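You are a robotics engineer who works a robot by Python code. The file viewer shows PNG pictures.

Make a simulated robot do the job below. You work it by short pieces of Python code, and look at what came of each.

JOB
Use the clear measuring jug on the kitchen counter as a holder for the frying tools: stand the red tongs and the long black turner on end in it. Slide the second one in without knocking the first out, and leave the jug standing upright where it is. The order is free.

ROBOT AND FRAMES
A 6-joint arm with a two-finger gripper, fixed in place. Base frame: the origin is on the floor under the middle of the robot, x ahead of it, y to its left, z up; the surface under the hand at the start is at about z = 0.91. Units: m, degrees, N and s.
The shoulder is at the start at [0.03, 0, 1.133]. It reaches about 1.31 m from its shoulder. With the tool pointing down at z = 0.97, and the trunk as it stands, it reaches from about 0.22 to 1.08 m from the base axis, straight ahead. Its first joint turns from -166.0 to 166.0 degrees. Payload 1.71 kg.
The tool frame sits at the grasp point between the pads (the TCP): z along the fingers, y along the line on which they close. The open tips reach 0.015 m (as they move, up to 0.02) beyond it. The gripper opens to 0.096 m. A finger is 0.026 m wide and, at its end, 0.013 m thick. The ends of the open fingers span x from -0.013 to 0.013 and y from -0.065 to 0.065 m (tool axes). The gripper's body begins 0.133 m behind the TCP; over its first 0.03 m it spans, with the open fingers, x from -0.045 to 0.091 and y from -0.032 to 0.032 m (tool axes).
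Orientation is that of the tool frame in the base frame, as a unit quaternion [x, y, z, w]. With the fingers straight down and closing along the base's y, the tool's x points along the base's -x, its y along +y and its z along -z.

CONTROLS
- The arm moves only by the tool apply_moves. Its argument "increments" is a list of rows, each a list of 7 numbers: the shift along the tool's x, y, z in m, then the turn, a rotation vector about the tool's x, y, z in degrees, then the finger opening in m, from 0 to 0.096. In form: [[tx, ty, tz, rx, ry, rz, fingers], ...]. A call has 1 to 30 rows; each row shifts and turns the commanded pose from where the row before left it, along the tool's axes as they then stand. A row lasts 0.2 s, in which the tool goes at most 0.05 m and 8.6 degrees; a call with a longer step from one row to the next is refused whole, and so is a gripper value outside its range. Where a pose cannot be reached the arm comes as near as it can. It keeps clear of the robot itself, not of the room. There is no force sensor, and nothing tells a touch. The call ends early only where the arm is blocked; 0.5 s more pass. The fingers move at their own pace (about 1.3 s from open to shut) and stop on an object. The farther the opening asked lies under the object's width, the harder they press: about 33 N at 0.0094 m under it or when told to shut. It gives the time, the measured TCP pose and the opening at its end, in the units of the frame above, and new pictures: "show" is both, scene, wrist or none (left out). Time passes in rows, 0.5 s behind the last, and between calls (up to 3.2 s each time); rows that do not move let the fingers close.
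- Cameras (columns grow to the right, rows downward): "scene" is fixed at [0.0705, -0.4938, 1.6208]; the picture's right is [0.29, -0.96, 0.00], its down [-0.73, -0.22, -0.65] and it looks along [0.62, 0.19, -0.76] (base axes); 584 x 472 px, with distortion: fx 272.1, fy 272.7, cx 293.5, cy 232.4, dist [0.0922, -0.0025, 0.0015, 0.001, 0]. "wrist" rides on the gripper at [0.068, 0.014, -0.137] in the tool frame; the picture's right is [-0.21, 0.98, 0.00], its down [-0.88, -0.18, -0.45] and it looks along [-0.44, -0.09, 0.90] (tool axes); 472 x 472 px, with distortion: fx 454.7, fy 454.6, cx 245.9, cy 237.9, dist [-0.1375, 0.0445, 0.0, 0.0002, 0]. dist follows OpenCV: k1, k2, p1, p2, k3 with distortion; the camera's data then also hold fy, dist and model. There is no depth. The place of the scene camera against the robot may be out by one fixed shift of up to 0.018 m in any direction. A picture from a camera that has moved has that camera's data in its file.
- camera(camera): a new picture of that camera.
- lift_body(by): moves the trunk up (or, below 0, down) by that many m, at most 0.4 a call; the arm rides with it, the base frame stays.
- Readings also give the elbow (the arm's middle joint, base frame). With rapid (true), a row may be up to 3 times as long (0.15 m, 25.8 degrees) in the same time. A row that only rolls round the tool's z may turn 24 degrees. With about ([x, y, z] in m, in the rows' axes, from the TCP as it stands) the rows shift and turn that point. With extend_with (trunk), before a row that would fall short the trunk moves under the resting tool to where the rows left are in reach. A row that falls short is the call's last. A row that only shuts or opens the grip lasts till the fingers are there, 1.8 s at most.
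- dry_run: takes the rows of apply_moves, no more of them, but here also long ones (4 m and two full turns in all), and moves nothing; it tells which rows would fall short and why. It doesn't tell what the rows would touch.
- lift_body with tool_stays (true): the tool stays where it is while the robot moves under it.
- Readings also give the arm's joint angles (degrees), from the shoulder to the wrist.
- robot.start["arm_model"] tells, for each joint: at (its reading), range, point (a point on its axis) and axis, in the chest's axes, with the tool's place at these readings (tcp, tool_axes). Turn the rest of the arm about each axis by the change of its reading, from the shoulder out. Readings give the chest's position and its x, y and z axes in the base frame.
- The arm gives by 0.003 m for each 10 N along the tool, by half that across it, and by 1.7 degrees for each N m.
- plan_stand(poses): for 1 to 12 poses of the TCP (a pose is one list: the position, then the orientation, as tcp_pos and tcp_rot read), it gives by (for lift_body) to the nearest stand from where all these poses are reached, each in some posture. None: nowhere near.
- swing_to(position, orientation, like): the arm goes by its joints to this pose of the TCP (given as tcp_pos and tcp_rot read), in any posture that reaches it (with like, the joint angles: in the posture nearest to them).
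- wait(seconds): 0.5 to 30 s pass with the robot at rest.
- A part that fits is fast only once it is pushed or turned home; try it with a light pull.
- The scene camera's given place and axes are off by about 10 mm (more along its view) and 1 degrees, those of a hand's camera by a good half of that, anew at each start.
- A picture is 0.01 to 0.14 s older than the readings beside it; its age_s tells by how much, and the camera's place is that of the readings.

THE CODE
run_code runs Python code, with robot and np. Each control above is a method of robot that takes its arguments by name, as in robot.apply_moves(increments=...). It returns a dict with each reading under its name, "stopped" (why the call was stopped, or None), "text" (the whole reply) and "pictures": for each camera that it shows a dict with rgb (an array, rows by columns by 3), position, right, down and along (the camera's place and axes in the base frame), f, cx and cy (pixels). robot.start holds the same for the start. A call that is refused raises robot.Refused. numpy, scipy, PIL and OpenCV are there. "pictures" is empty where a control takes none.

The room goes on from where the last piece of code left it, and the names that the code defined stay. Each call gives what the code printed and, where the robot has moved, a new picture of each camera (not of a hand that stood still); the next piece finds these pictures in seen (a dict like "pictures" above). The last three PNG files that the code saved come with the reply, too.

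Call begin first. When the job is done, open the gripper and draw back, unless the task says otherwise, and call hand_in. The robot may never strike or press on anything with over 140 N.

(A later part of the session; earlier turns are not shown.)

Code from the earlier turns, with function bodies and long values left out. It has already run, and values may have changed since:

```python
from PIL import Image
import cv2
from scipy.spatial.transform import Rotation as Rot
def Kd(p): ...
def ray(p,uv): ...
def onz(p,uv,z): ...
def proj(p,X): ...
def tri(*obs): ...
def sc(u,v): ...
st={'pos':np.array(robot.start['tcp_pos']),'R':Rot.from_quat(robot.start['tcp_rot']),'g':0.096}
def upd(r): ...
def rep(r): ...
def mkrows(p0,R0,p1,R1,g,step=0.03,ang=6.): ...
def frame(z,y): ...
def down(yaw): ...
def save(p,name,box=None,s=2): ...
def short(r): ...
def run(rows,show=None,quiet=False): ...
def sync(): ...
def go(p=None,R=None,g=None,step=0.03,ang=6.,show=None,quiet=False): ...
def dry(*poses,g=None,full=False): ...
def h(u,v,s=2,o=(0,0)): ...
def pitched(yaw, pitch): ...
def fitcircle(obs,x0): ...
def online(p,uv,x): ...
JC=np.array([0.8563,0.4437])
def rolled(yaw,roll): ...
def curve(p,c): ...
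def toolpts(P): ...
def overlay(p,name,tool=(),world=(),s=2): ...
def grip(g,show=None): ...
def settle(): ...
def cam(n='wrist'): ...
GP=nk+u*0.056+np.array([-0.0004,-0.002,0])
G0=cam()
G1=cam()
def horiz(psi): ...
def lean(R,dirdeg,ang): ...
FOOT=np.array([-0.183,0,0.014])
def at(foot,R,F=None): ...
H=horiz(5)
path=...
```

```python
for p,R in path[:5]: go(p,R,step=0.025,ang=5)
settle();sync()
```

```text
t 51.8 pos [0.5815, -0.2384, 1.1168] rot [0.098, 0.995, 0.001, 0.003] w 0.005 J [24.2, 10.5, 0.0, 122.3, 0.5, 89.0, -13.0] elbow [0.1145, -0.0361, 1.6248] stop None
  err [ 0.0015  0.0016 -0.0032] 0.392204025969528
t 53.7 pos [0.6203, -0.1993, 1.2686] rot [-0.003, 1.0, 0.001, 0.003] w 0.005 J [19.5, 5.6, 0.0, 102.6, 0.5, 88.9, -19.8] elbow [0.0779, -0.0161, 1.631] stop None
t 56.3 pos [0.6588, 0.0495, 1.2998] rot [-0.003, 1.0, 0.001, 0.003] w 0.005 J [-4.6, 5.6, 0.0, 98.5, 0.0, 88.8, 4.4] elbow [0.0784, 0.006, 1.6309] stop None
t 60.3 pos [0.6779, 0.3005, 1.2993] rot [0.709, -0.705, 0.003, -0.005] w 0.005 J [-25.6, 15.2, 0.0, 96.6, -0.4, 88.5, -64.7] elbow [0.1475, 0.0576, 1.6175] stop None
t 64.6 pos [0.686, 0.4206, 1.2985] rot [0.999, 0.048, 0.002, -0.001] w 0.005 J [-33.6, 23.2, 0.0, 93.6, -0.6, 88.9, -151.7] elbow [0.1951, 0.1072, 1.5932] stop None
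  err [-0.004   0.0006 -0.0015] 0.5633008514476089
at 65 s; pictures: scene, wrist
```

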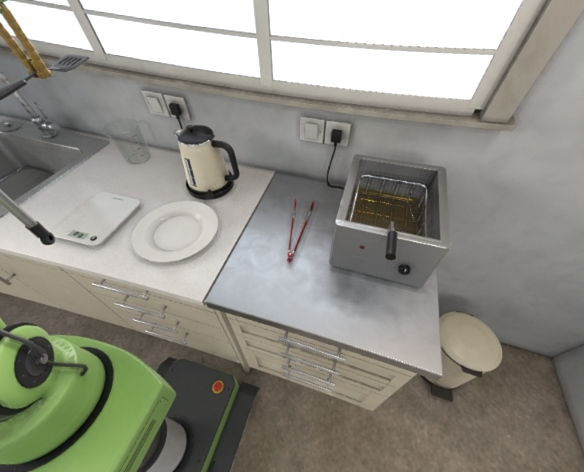

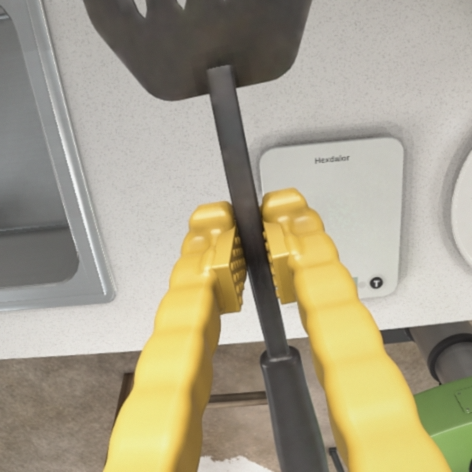

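```python
go([0.72,0.43,1.30],H,step=0.02,ang=4);settle();sync()
def circ(c,z,r,n=48): return [(c[0]+r*np.cos(t),c[1]+r*np.sin(t),z) for t in np.linspace(0,2*np.pi,n,endpoint=False)]
JUG=circ(JC,1.0587,0.0577)+circ(JC,0.916,0.0392)
def check(box=(70,20,230,190)):
    w=cam();overlay(w,'a.png',world=[P for P in JUG if (np.array(P)-w['position'])@w['along']>0.75*np.linalg.norm(np.array(P)-w['position'])])
    s=cam('scene');save(s,'b.png',box,6);return w,s
w,s=check((20,0,220,190))
```

```text
t 70.2 pos [0.7195, 0.4312, 1.3002] rot [0.708, 0.029, 0.705, -0.029] w 0.005 J [-44.4, 16.0, 0.0, 131.2, -91.1, 39.6, -89.2] elbow [0.1281, 0.0987, 1.6118] stop None
at 71 s; pictures: scene, wrist, a.png, b.png
```

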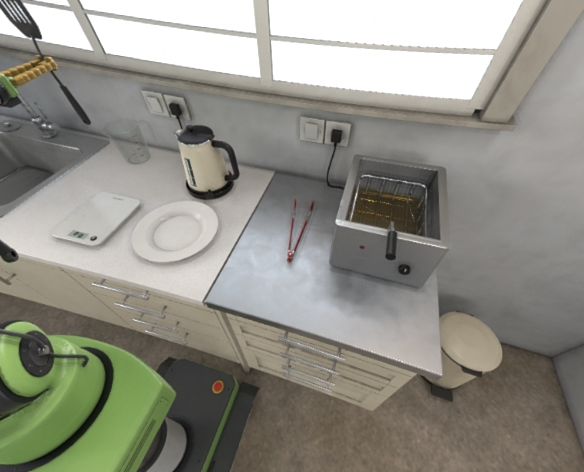

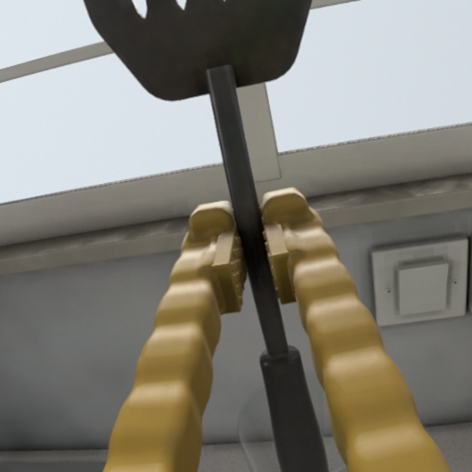

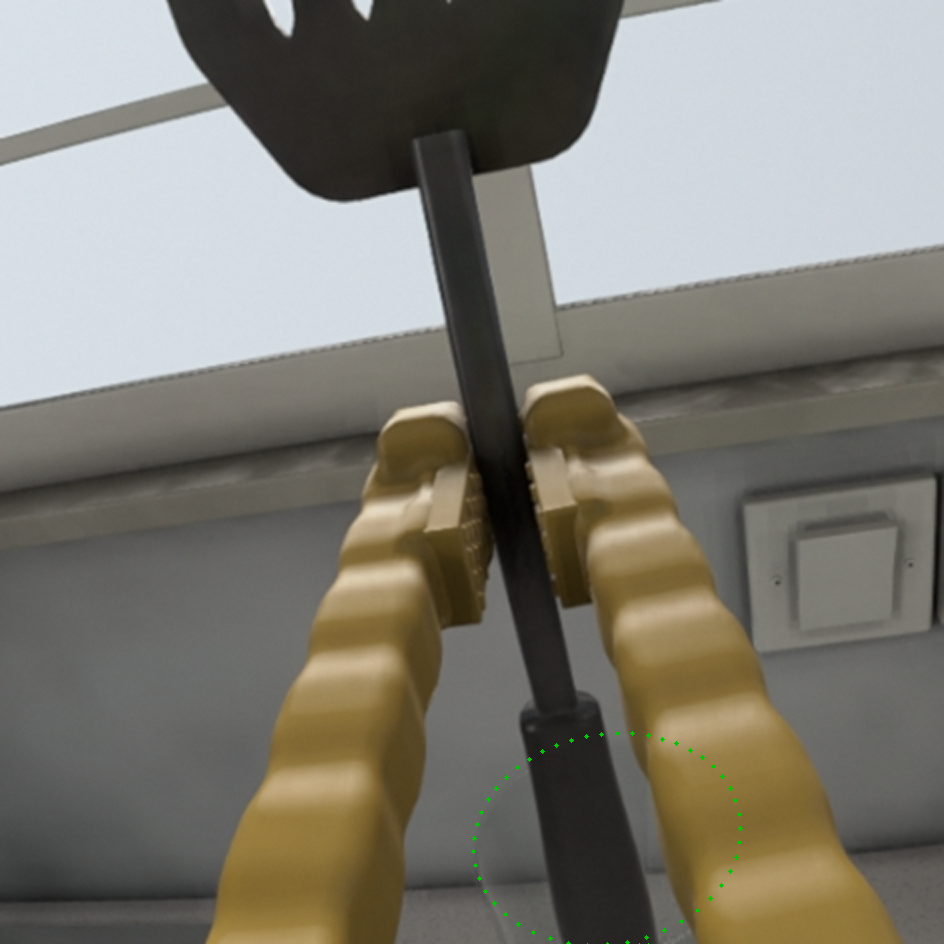

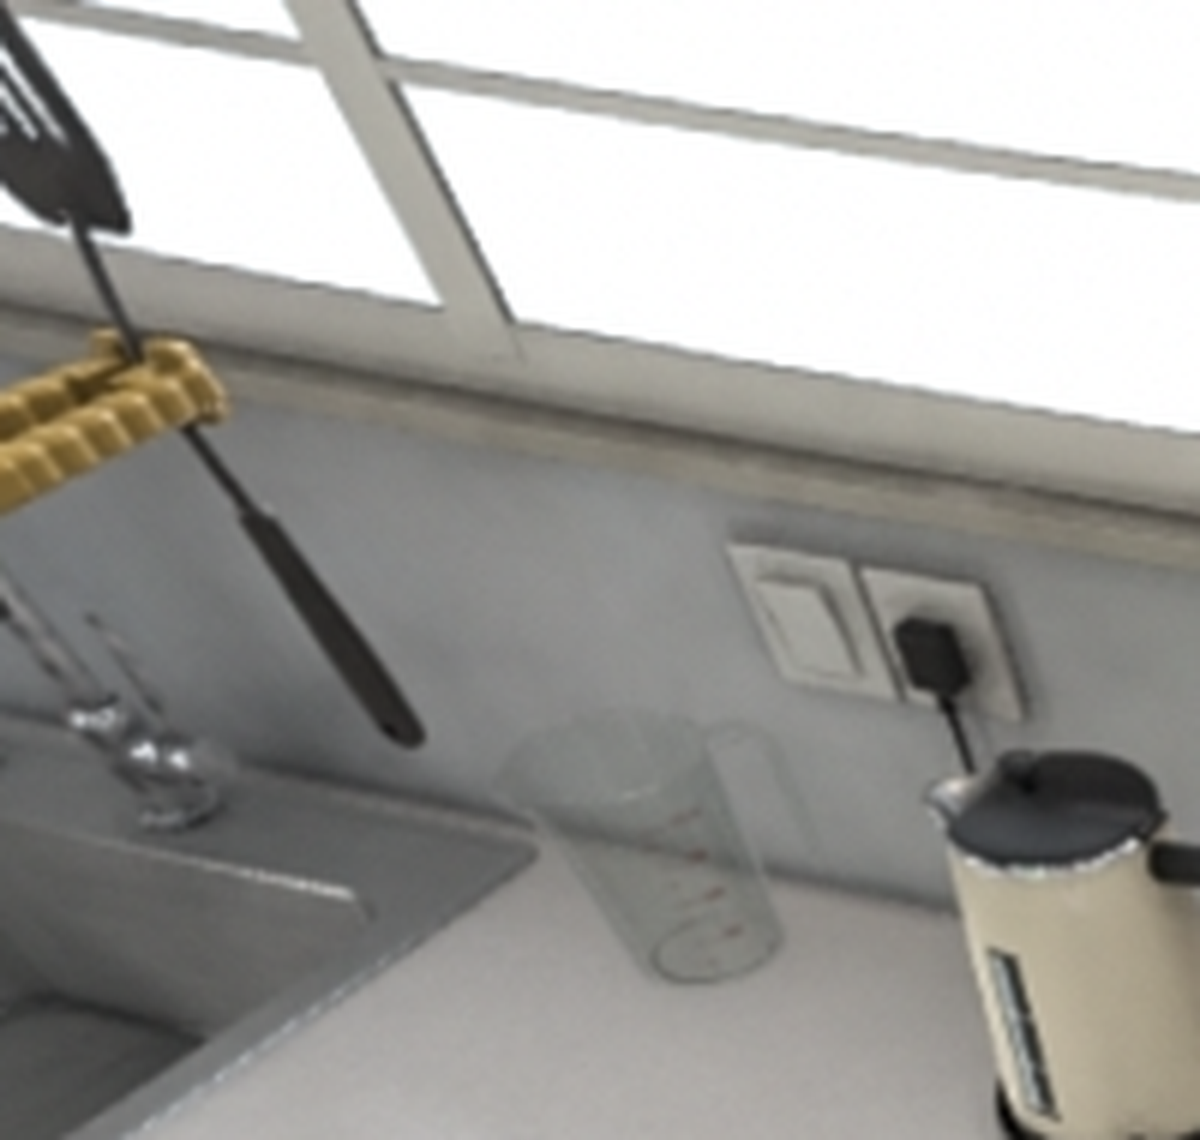

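```python
go(*at([*JC,1.09],H),step=0.015);settle();sync()
w=cam();s=cam('scene')
def sov(s,name,pts,box=(70,20,230,190),k=6):
    im=np.array(Image.fromarray(s['rgb']).crop(box).resize(((box[2]-box[0])*k,(box[3]-box[1])*k),Image.LANCZOS))
    for P in pts:
        u=(proj(s,P)[0]-box[:2]+0.5)*k;cv2.circle(im,(int(u[0]),int(u[1])),2,(0,200,0),-1)
    Image.fromarray(im).save(name)
print(toolpts(FOOT))
sov(s,'b.png',JUG[::2]+[toolpts(FOOT),toolpts([0,0,0]),toolpts([-0.06,0,0.009]),toolpts([0.056,0,0.0155])],(40,0,200,180))
```

```text
t 72.9 pos [0.8421, 0.4396, 1.2751] rot [0.705, 0.028, 0.708, -0.03] w 0.005 J [-37.7, 27.3, 0.0, 129.6, -92.1, 32.9, -88.2] elbow [0.2115, 0.1367, 1.5753] stop None
  err [-0.0003 -0.0029  0.0021] 0.4180039536697763
[0.858  0.4415 1.0915]
at 73 s; pictures: scene, wrist, b.png
```

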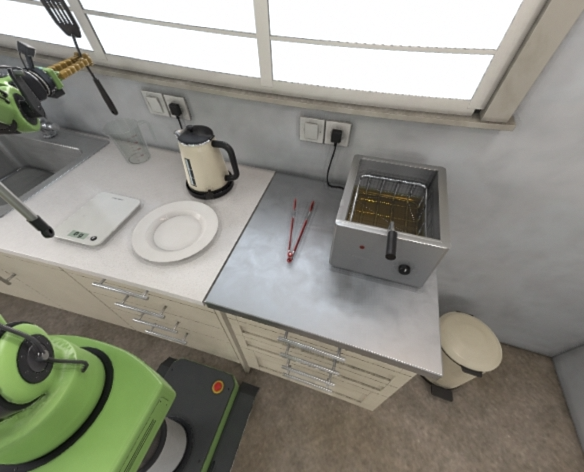

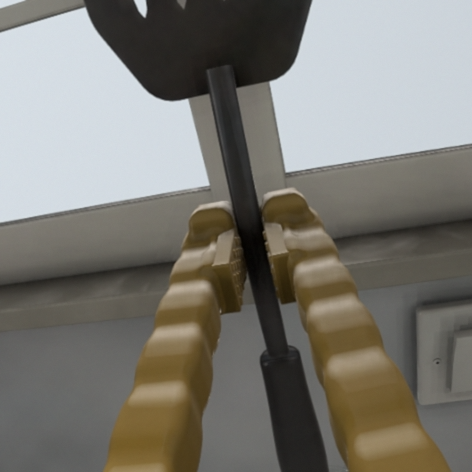

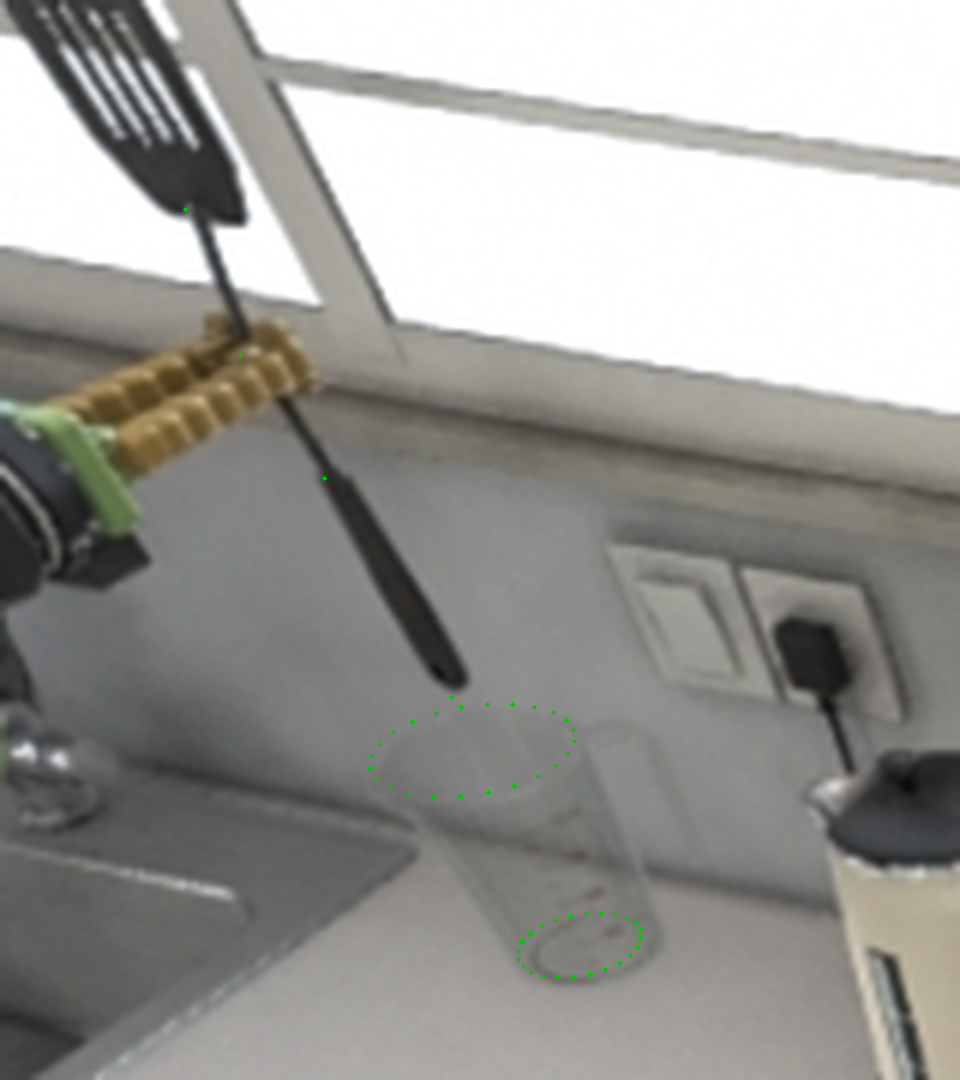

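```python
FOOT=np.array([-0.180,0,0.014])
go(*at([*JC,1.0],H),step=0.012);settle();sync()
go(*at([*JC,0.935],lean(H,105,10)),step=0.008,ang=2);settle();sync()
print(toolpts(FOOT))
w,s=check((50,30,210,190))
```

```text
t 76.0 pos [0.8424, 0.4428, 1.1791] rot [0.704, 0.035, 0.709, -0.031] w 0.005 J [-37.7, 35.4, 0.0, 139.9, -92.3, 32.4, -88.4] elbow [0.2592, 0.1796, 1.5399] stop None
t 79.2 pos [0.8328, 0.4734, 1.1132] rot [0.69, 0.09, 0.718, 0.028] w 0.005 J [-40.1, 43.2, 0.0, 146.1, -94.7, 35.2, -95.9] elbow [0.292, 0.2203, 1.497] stop None
[0.8555 0.4443 0.936 ]
at 80 s; pictures: scene, wrist, a.png, b.png
```

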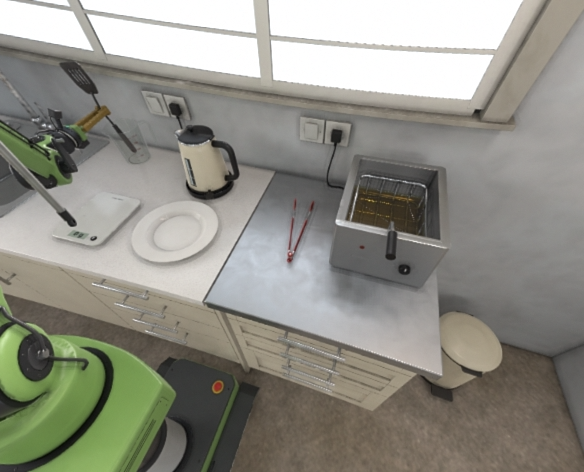

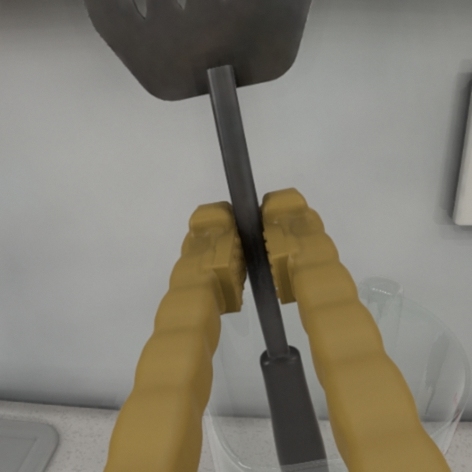

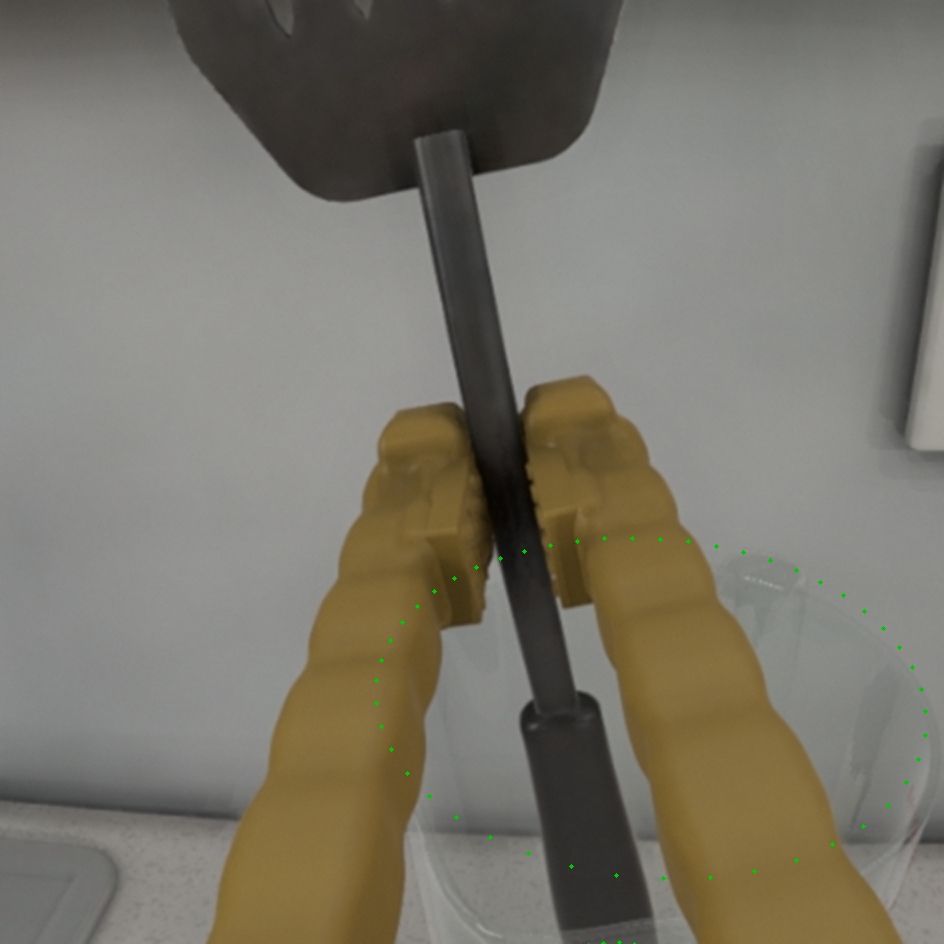

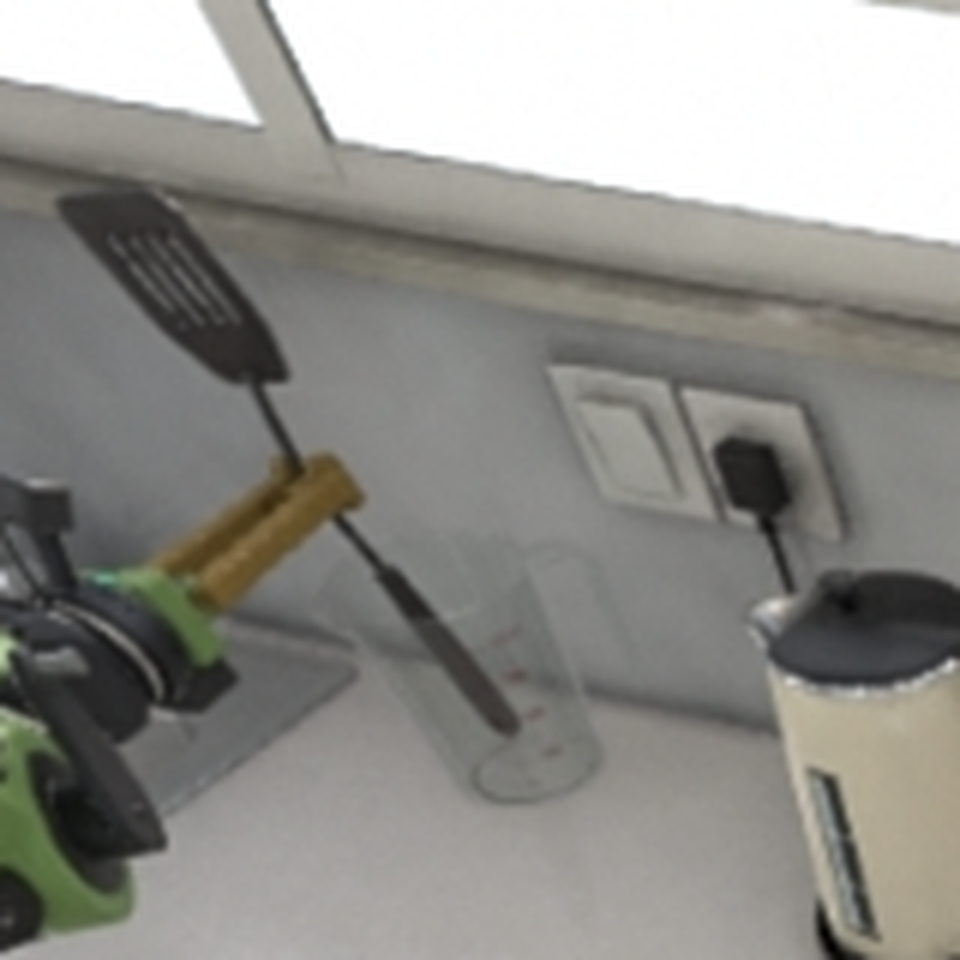

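```python
FT=np.array([0.855,0.443])
RL=lean(H,105,18.5)
go(*at([*FT,0.922],RL),step=0.004,ang=1.5);settle();sync()
print(toolpts(FOOT))
ims=[cam()['rgb']];scs=[cam('scene')['rgb']]
for z in (0.918,0.915):
    go(*at([*FT,z],RL),step=0.002);settle();print(z,toolpts(FOOT),st['mR'].as_quat())
    ims.append(cam()['rgb']);scs.append(cam('scene')['rgb'])
save(np.hstack(ims),'a.png',None,1.2)
save(np.hstack([x[90:175,95:165] for x in scs]),'b.png',None,7)
```

```text
t 82.0 pos [0.8262, 0.4963, 1.0926] rot [0.674, 0.14, 0.721, 0.079] w 0.005 J [-41.8, 46.4, 0.0, 147.5, -96.4, 36.6, -102.9] elbow [0.2995, 0.2404, 1.48] stop None
[0.8538 0.4428 0.9224]
t 83.4 pos [0.8265, 0.4986, 1.087] rot [0.674, 0.14, 0.721, 0.079] w 0.005 J [-41.9, 47.0, 0.0, 147.9, -96.5, 36.6, -102.9] elbow [0.3022, 0.2447, 1.4732] stop None
0.918 [0.8541 0.4456 0.9168] [0.6751 0.14   0.7201 0.078 ]
t 84.7 pos [0.8267, 0.4988, 1.0829] rot [0.675, 0.14, 0.72, 0.078] w 0.005 J [-41.8, 47.3, 0.0, 148.1, -96.4, 36.6, -102.9] elbow [0.3033, 0.2454, 1.4714] stop None
0.915 [0.8548 0.4458 0.9127] [0.674 0.14  0.721 0.079]
at 85 s; pictures: scene, wrist, a.png, b.png
```

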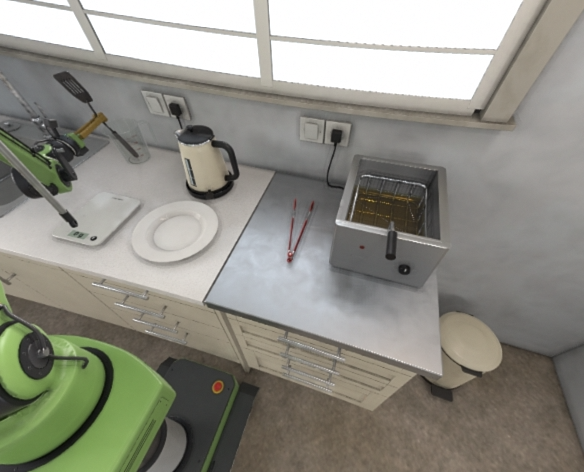

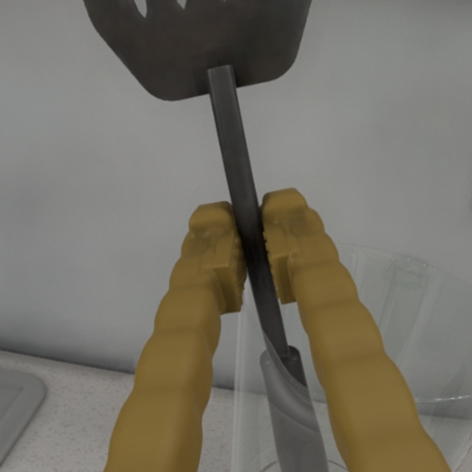

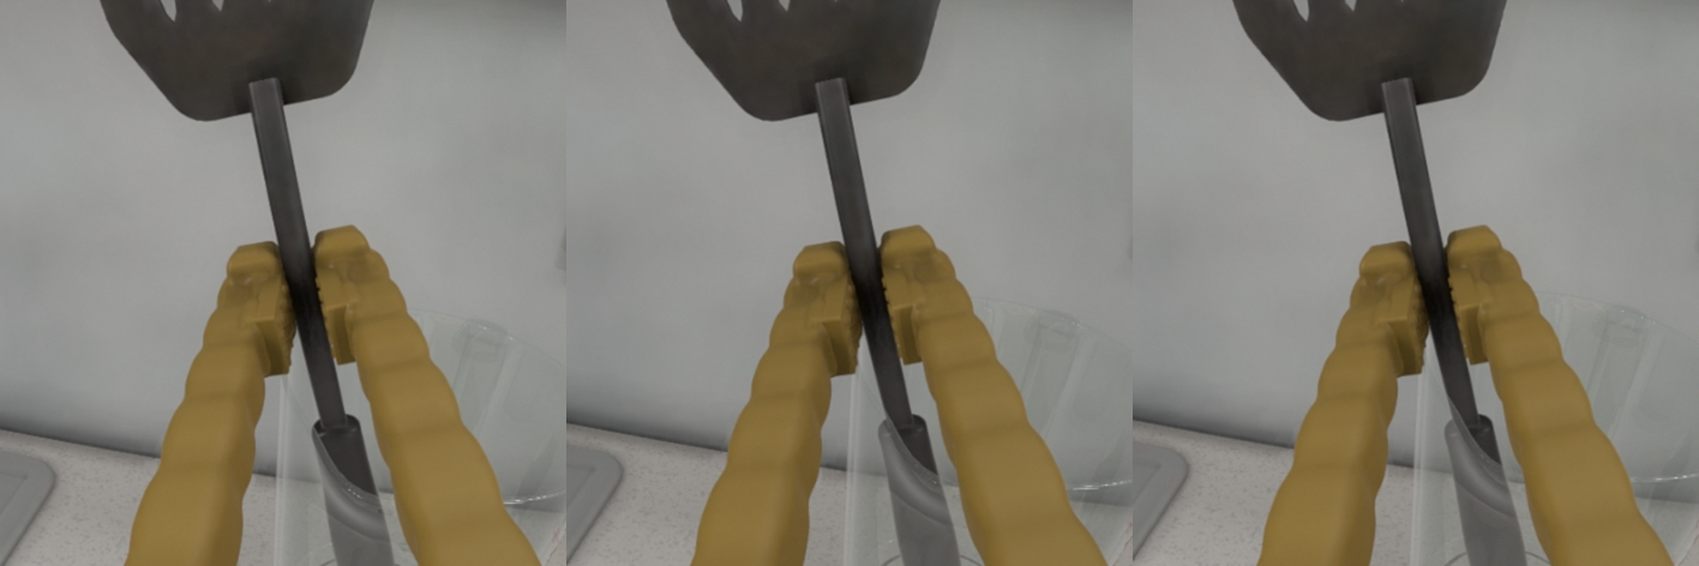

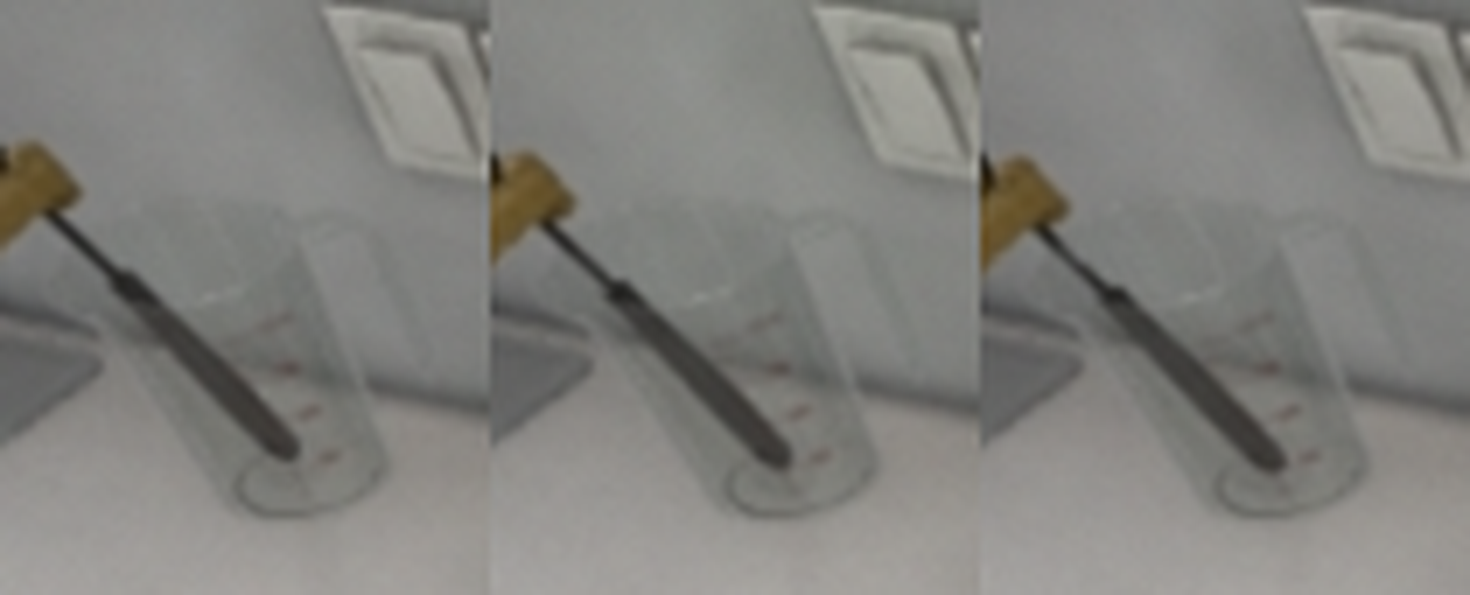

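```python
go(st['pos']+[0,0,-0.002],step=0.002);settle();print(toolpts(FOOT))
ims=[cam()['rgb']];scs=[cam('scene')['rgb']]
for g in (0.012,0.02):
    grip(g);settle()
    ims.append(cam()['rgb']);scs.append(cam('scene')['rgb'])
save(np.hstack(ims),'a.png',None,1.2)
save(np.hstack([x[60:175,45:165] for x in scs]),'b.png',None,5)
```

```text
t 85.7 pos [0.8258, 0.4973, 1.0827] rot [0.674, 0.14, 0.721, 0.08] w 0.005 J [-41.8, 47.4, 0.0, 148.3, -96.5, 36.5, -102.9] elbow [0.3001, 0.2446, 1.4711] stop None
[0.8537 0.4438 0.9126]
t 87.1 pos [0.826, 0.4975, 1.0822] rot [0.672, 0.142, 0.722, 0.081] w 0.012 J [-41.8, 47.6, 0.0, 148.4, -96.9, 36.5, -102.8] elbow [0.3059, 0.2447, 1.4683] stop None
t 88.2 pos [0.8259, 0.4972, 1.082] rot [0.673, 0.141, 0.722, 0.08] w 0.0197 J [-41.8, 47.6, 0.0, 148.4, -96.8, 36.5, -102.9] elbow [0.3066, 0.245, 1.4705] stop None
at 89 s; pictures: scene, wrist, a.png, b.png
```

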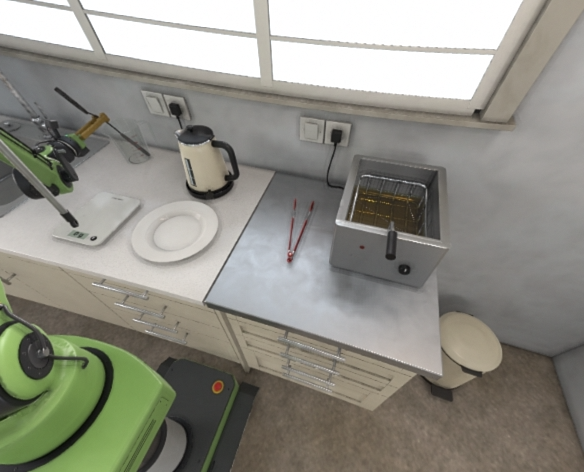

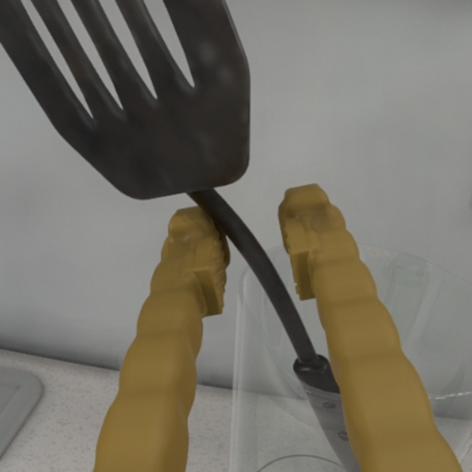

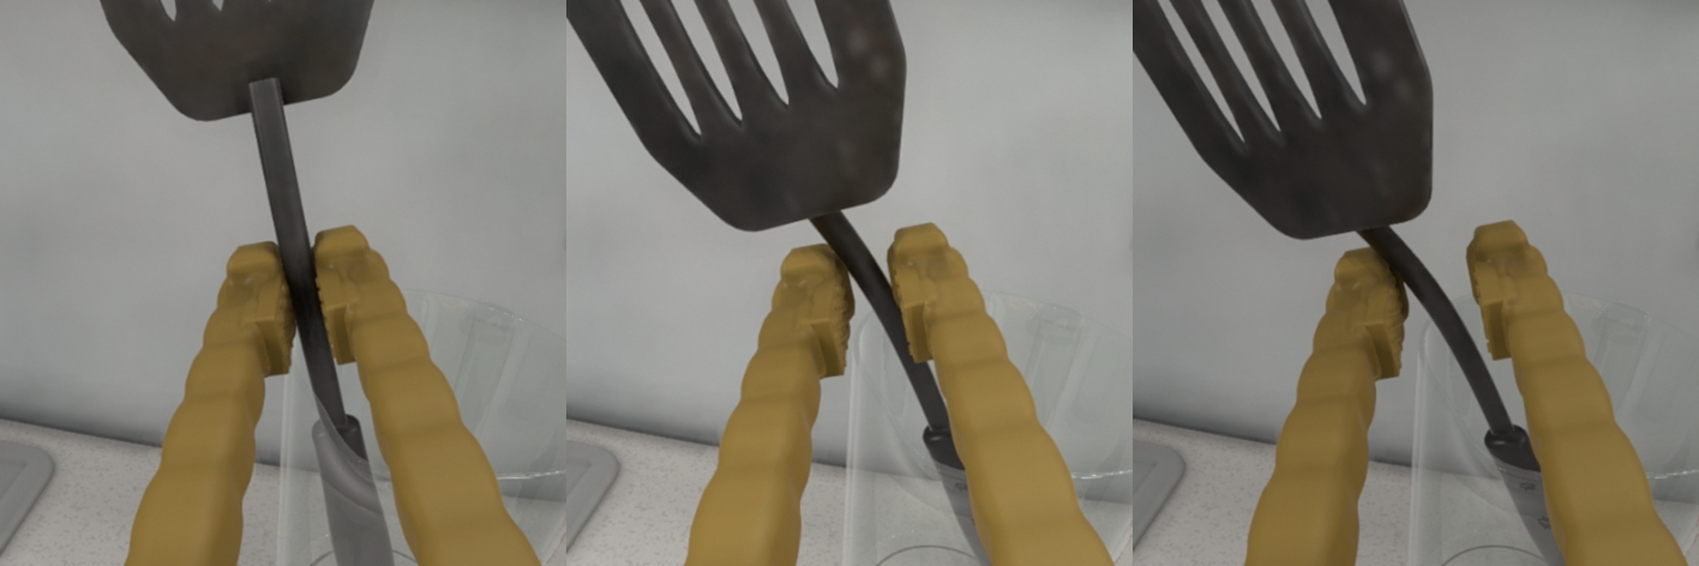

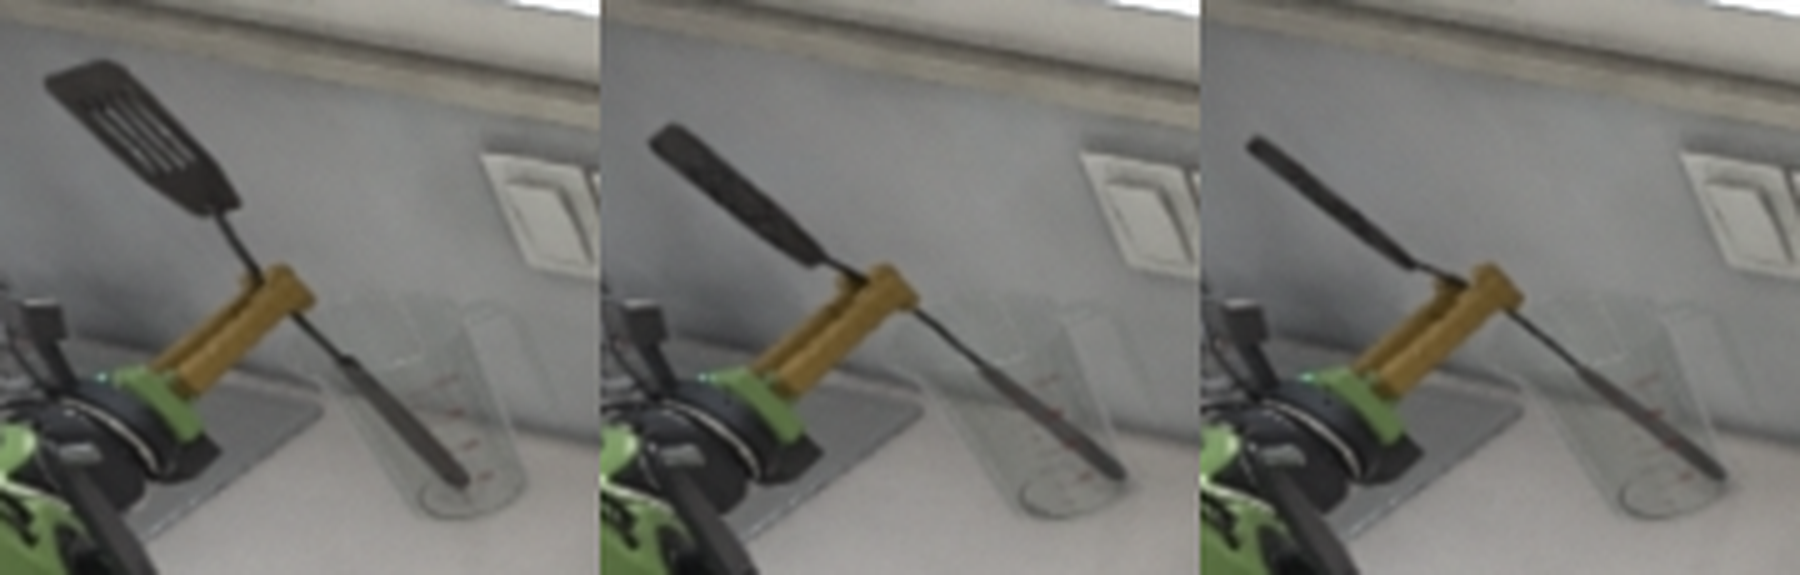

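```python
ims=[];scs=[]
for g in (0.028,0.036,0.046):
    grip(g);settle()
    ims.append(cam()['rgb']);scs.append(cam('scene')['rgb'])
save(np.hstack(ims),'a.png',None,1.2)
save(np.hstack([x[60:175,45:165] for x in scs]),'b.png',None,5)
```

```text
t 89.3 pos [0.8271, 0.4981, 1.082] rot [0.673, 0.141, 0.721, 0.08] w 0.0283 J [-41.8, 47.6, 0.0, 148.4, -96.7, 36.5, -103.0] elbow [0.3036, 0.2422, 1.4736] stop None
t 90.5 pos [0.8254, 0.4969, 1.0823] rot [0.673, 0.142, 0.721, 0.08] w 0.036 J [-41.8, 47.4, 0.0, 148.4, -96.6, 36.5, -103.0] elbow [0.3044, 0.2423, 1.4719] stop None
t 91.6 pos [0.8255, 0.4971, 1.082] rot [0.674, 0.143, 0.721, 0.08] w 0.0459 J [-41.8, 47.5, 0.0, 148.4, -96.5, 36.5, -103.1] elbow [0.3051, 0.2448, 1.4714] stop None
at 92 s; pictures: scene, wrist, a.png, b.png
```

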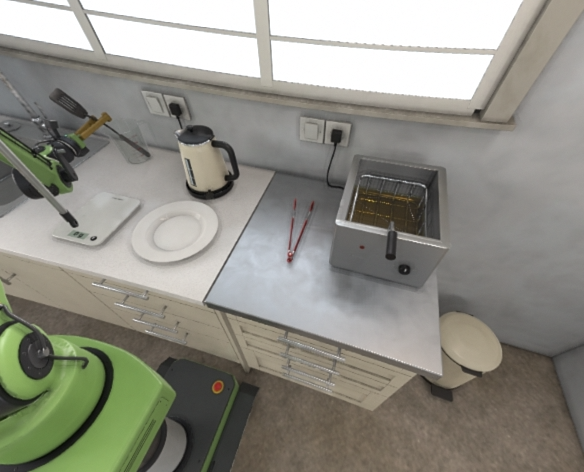

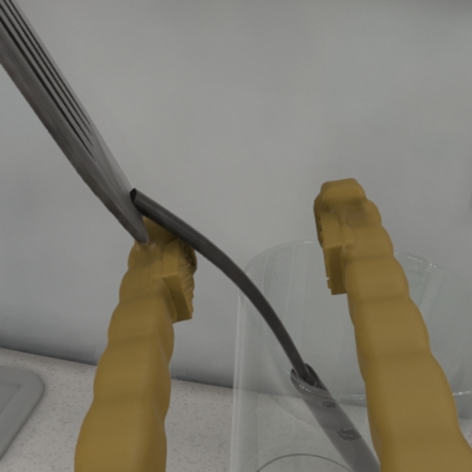

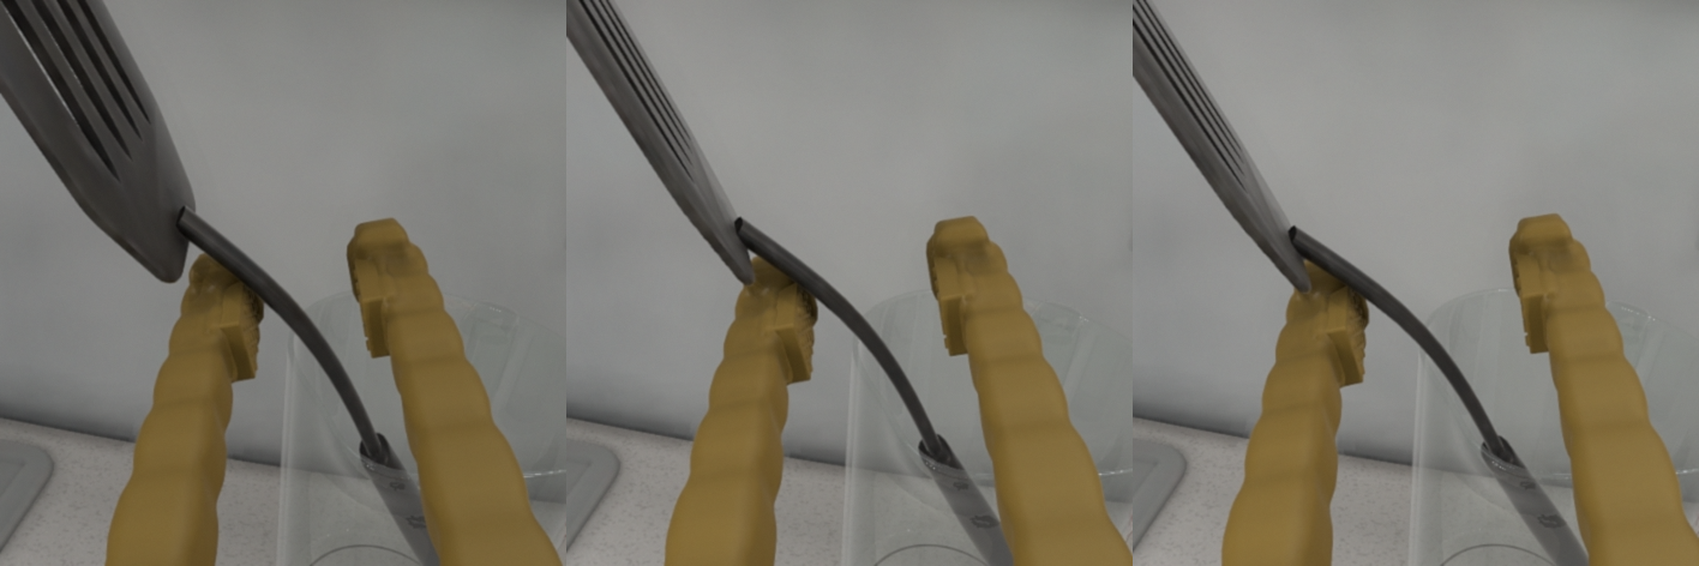

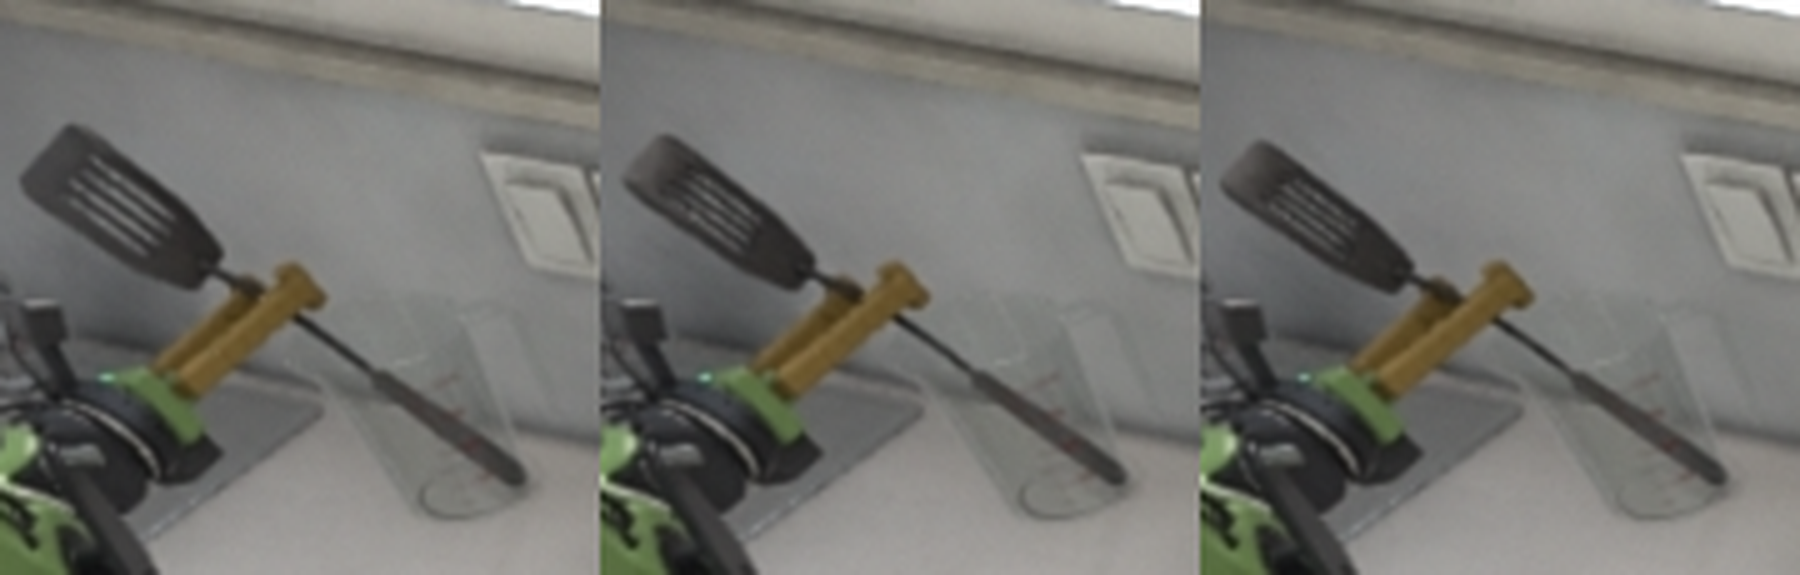

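```python
ims=[];scs=[]
grip(0.056);settle();ims.append(cam()['rgb']);scs.append(cam('scene')['rgb'])
grip(0.066);settle();ims.append(cam()['rgb']);scs.append(cam('scene')['rgb'])
sync();go(st['pos']+[0,0.006,-0.003],step=0.002);settle();ims.append(cam()['rgb']);scs.append(cam('scene')['rgb'])
save(np.hstack(ims),'a.png',None,1.2)
save(np.hstack([x[60:175,45:165] for x in scs]),'b.png',None,5)
```

```text
t 92.9 pos [0.8258, 0.4967, 1.0818] rot [0.674, 0.141, 0.72, 0.082] w 0.0559 J [-41.8, 47.5, 0.0, 148.4, -96.5, 36.4, -103.1] elbow [0.3003, 0.2448, 1.4745] stop None
t 94.2 pos [0.8261, 0.4978, 1.0824] rot [0.671, 0.14, 0.723, 0.08] w 0.0659 J [-41.8, 47.7, 0.0, 148.5, -97.2, 36.5, -102.4] elbow [0.3041, 0.2455, 1.4698] stop None
t 95.9 pos [0.8264, 0.5023, 1.0785] rot [0.672, 0.141, 0.723, 0.079] w 0.0659 J [-42.1, 48.3, 0.0, 148.5, -97.2, 36.8, -102.5] elbow [0.3067, 0.2509, 1.4665] stop None
at 96 s; pictures: scene, wrist, a.png, b.png
```

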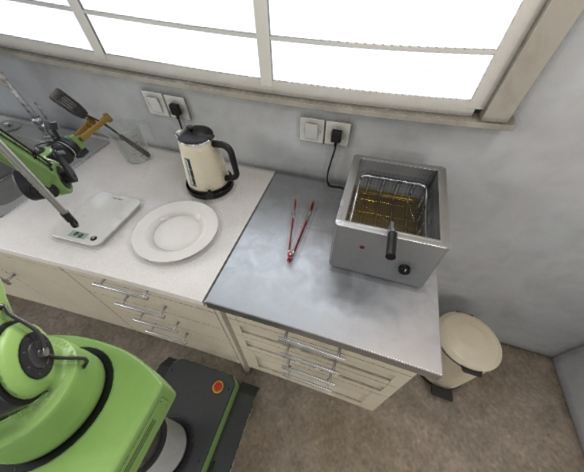

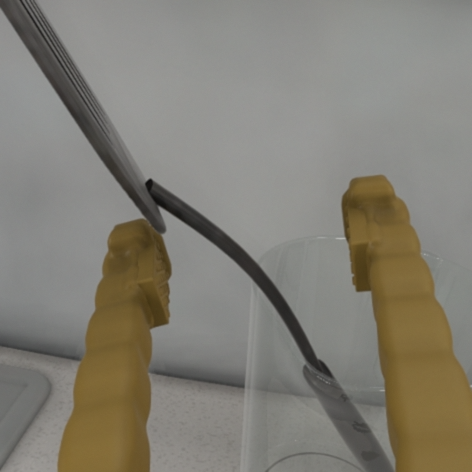

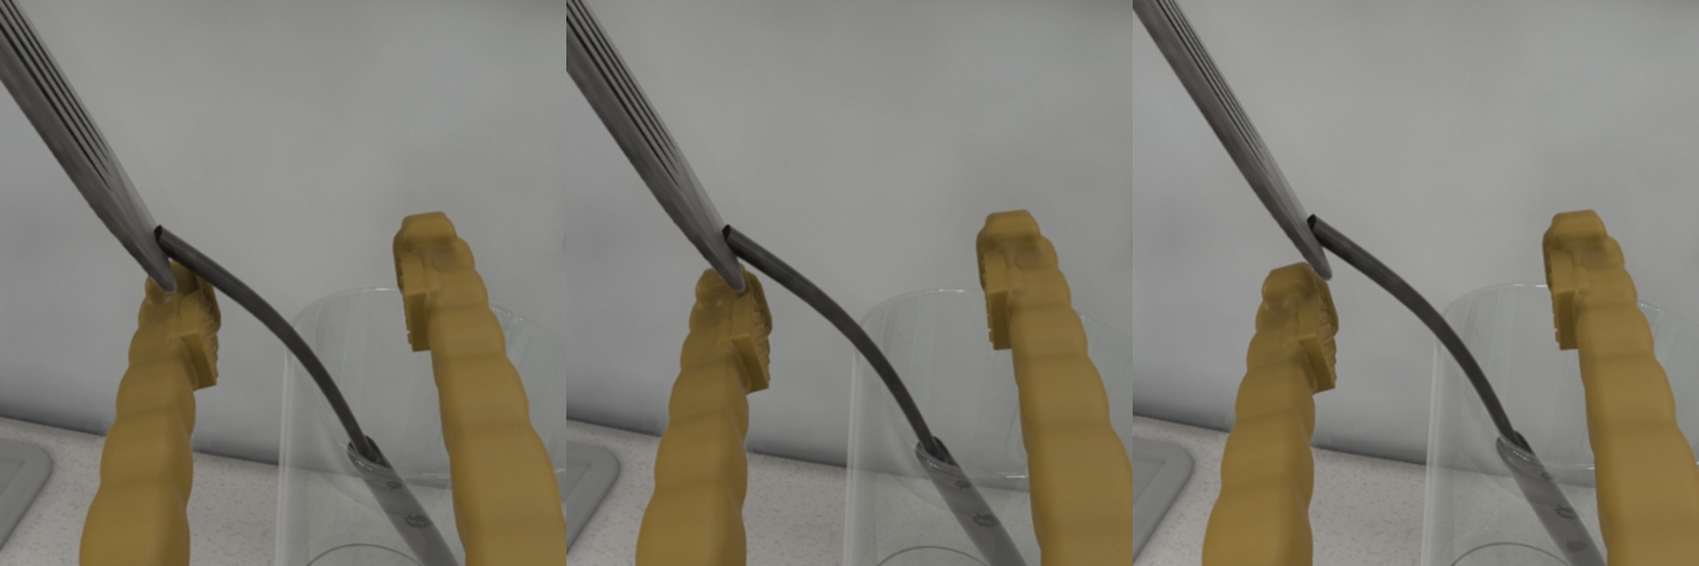

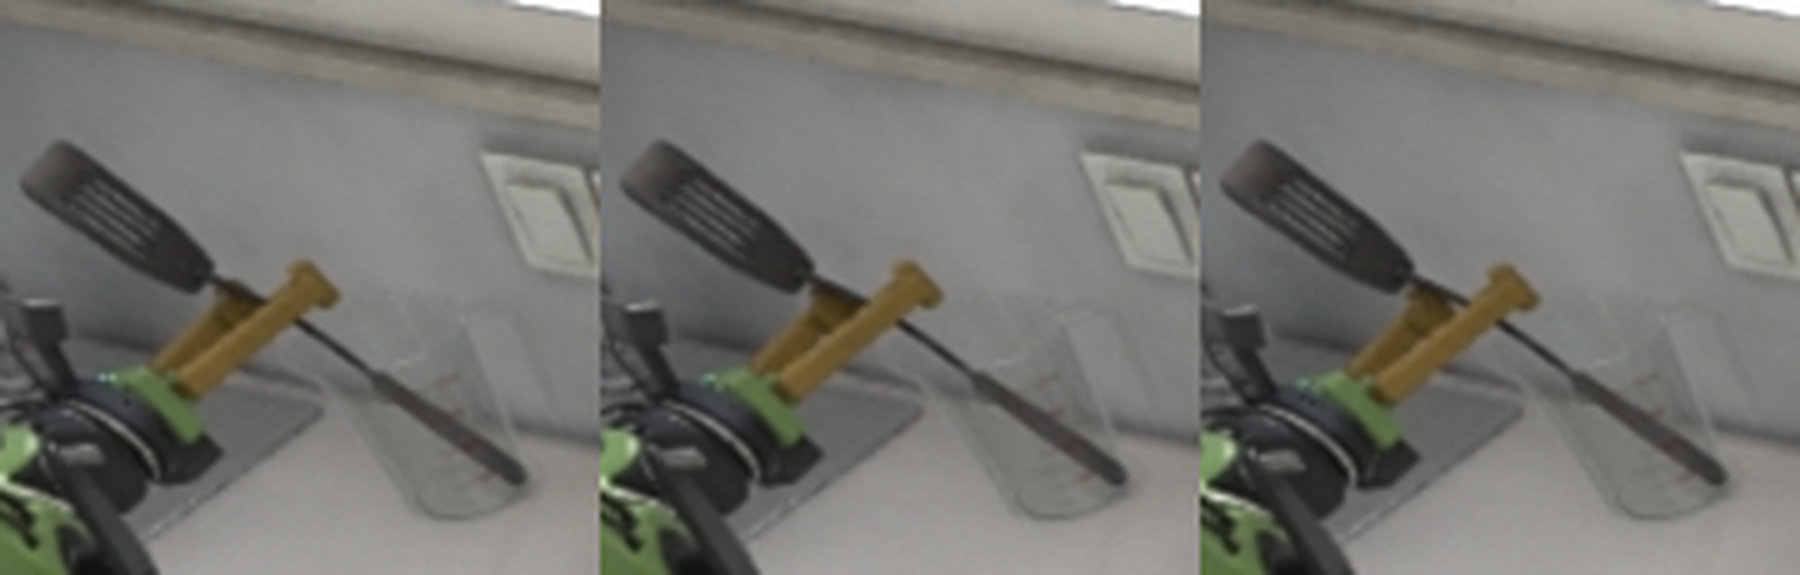

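```python
zb=st['R'].apply([0,0,1.]);zb[2]=0
go(st['pos']-0.03*zb+[0,0.002,0],step=0.005)
go(st['pos']-0.10*zb+[0,0,0.01],step=0.012)
go([0.67,0.46,1.16],horiz(5),g=0.096,step=0.015,ang=4);settle();sync()
X0=cam();save(X0,'a.png');save(cam('scene'),'b.png',(30,50,190,190),6)
```

```text
t 97.9 pos [0.7952, 0.5041, 1.0796] rot [0.671, 0.141, 0.723, 0.079] w 0.0659 J [-43.8, 46.9, 0.0, 150.5, -96.9, 38.5, -102.8] elbow [0.2971, 0.2507, 1.4727] stop None
t 100.1 pos [0.6963, 0.4934, 1.0918] rot [0.672, 0.141, 0.723, 0.079] w 0.0659 J [-49.7, 41.6, 0.0, 156.5, -96.1, 44.3, -103.8] elbow [0.2464, 0.2543, 1.5085] stop None
t 101.8 pos [0.6696, 0.462, 1.1606] rot [0.708, 0.033, 0.705, -0.03] w 0.0961 J [-49.8, 29.3, 0.0, 149.9, -90.8, 44.7, -89.7] elbow [0.1899, 0.1867, 1.5658] stop None
at 102 s; pictures: scene, wrist, a.png, b.png
```

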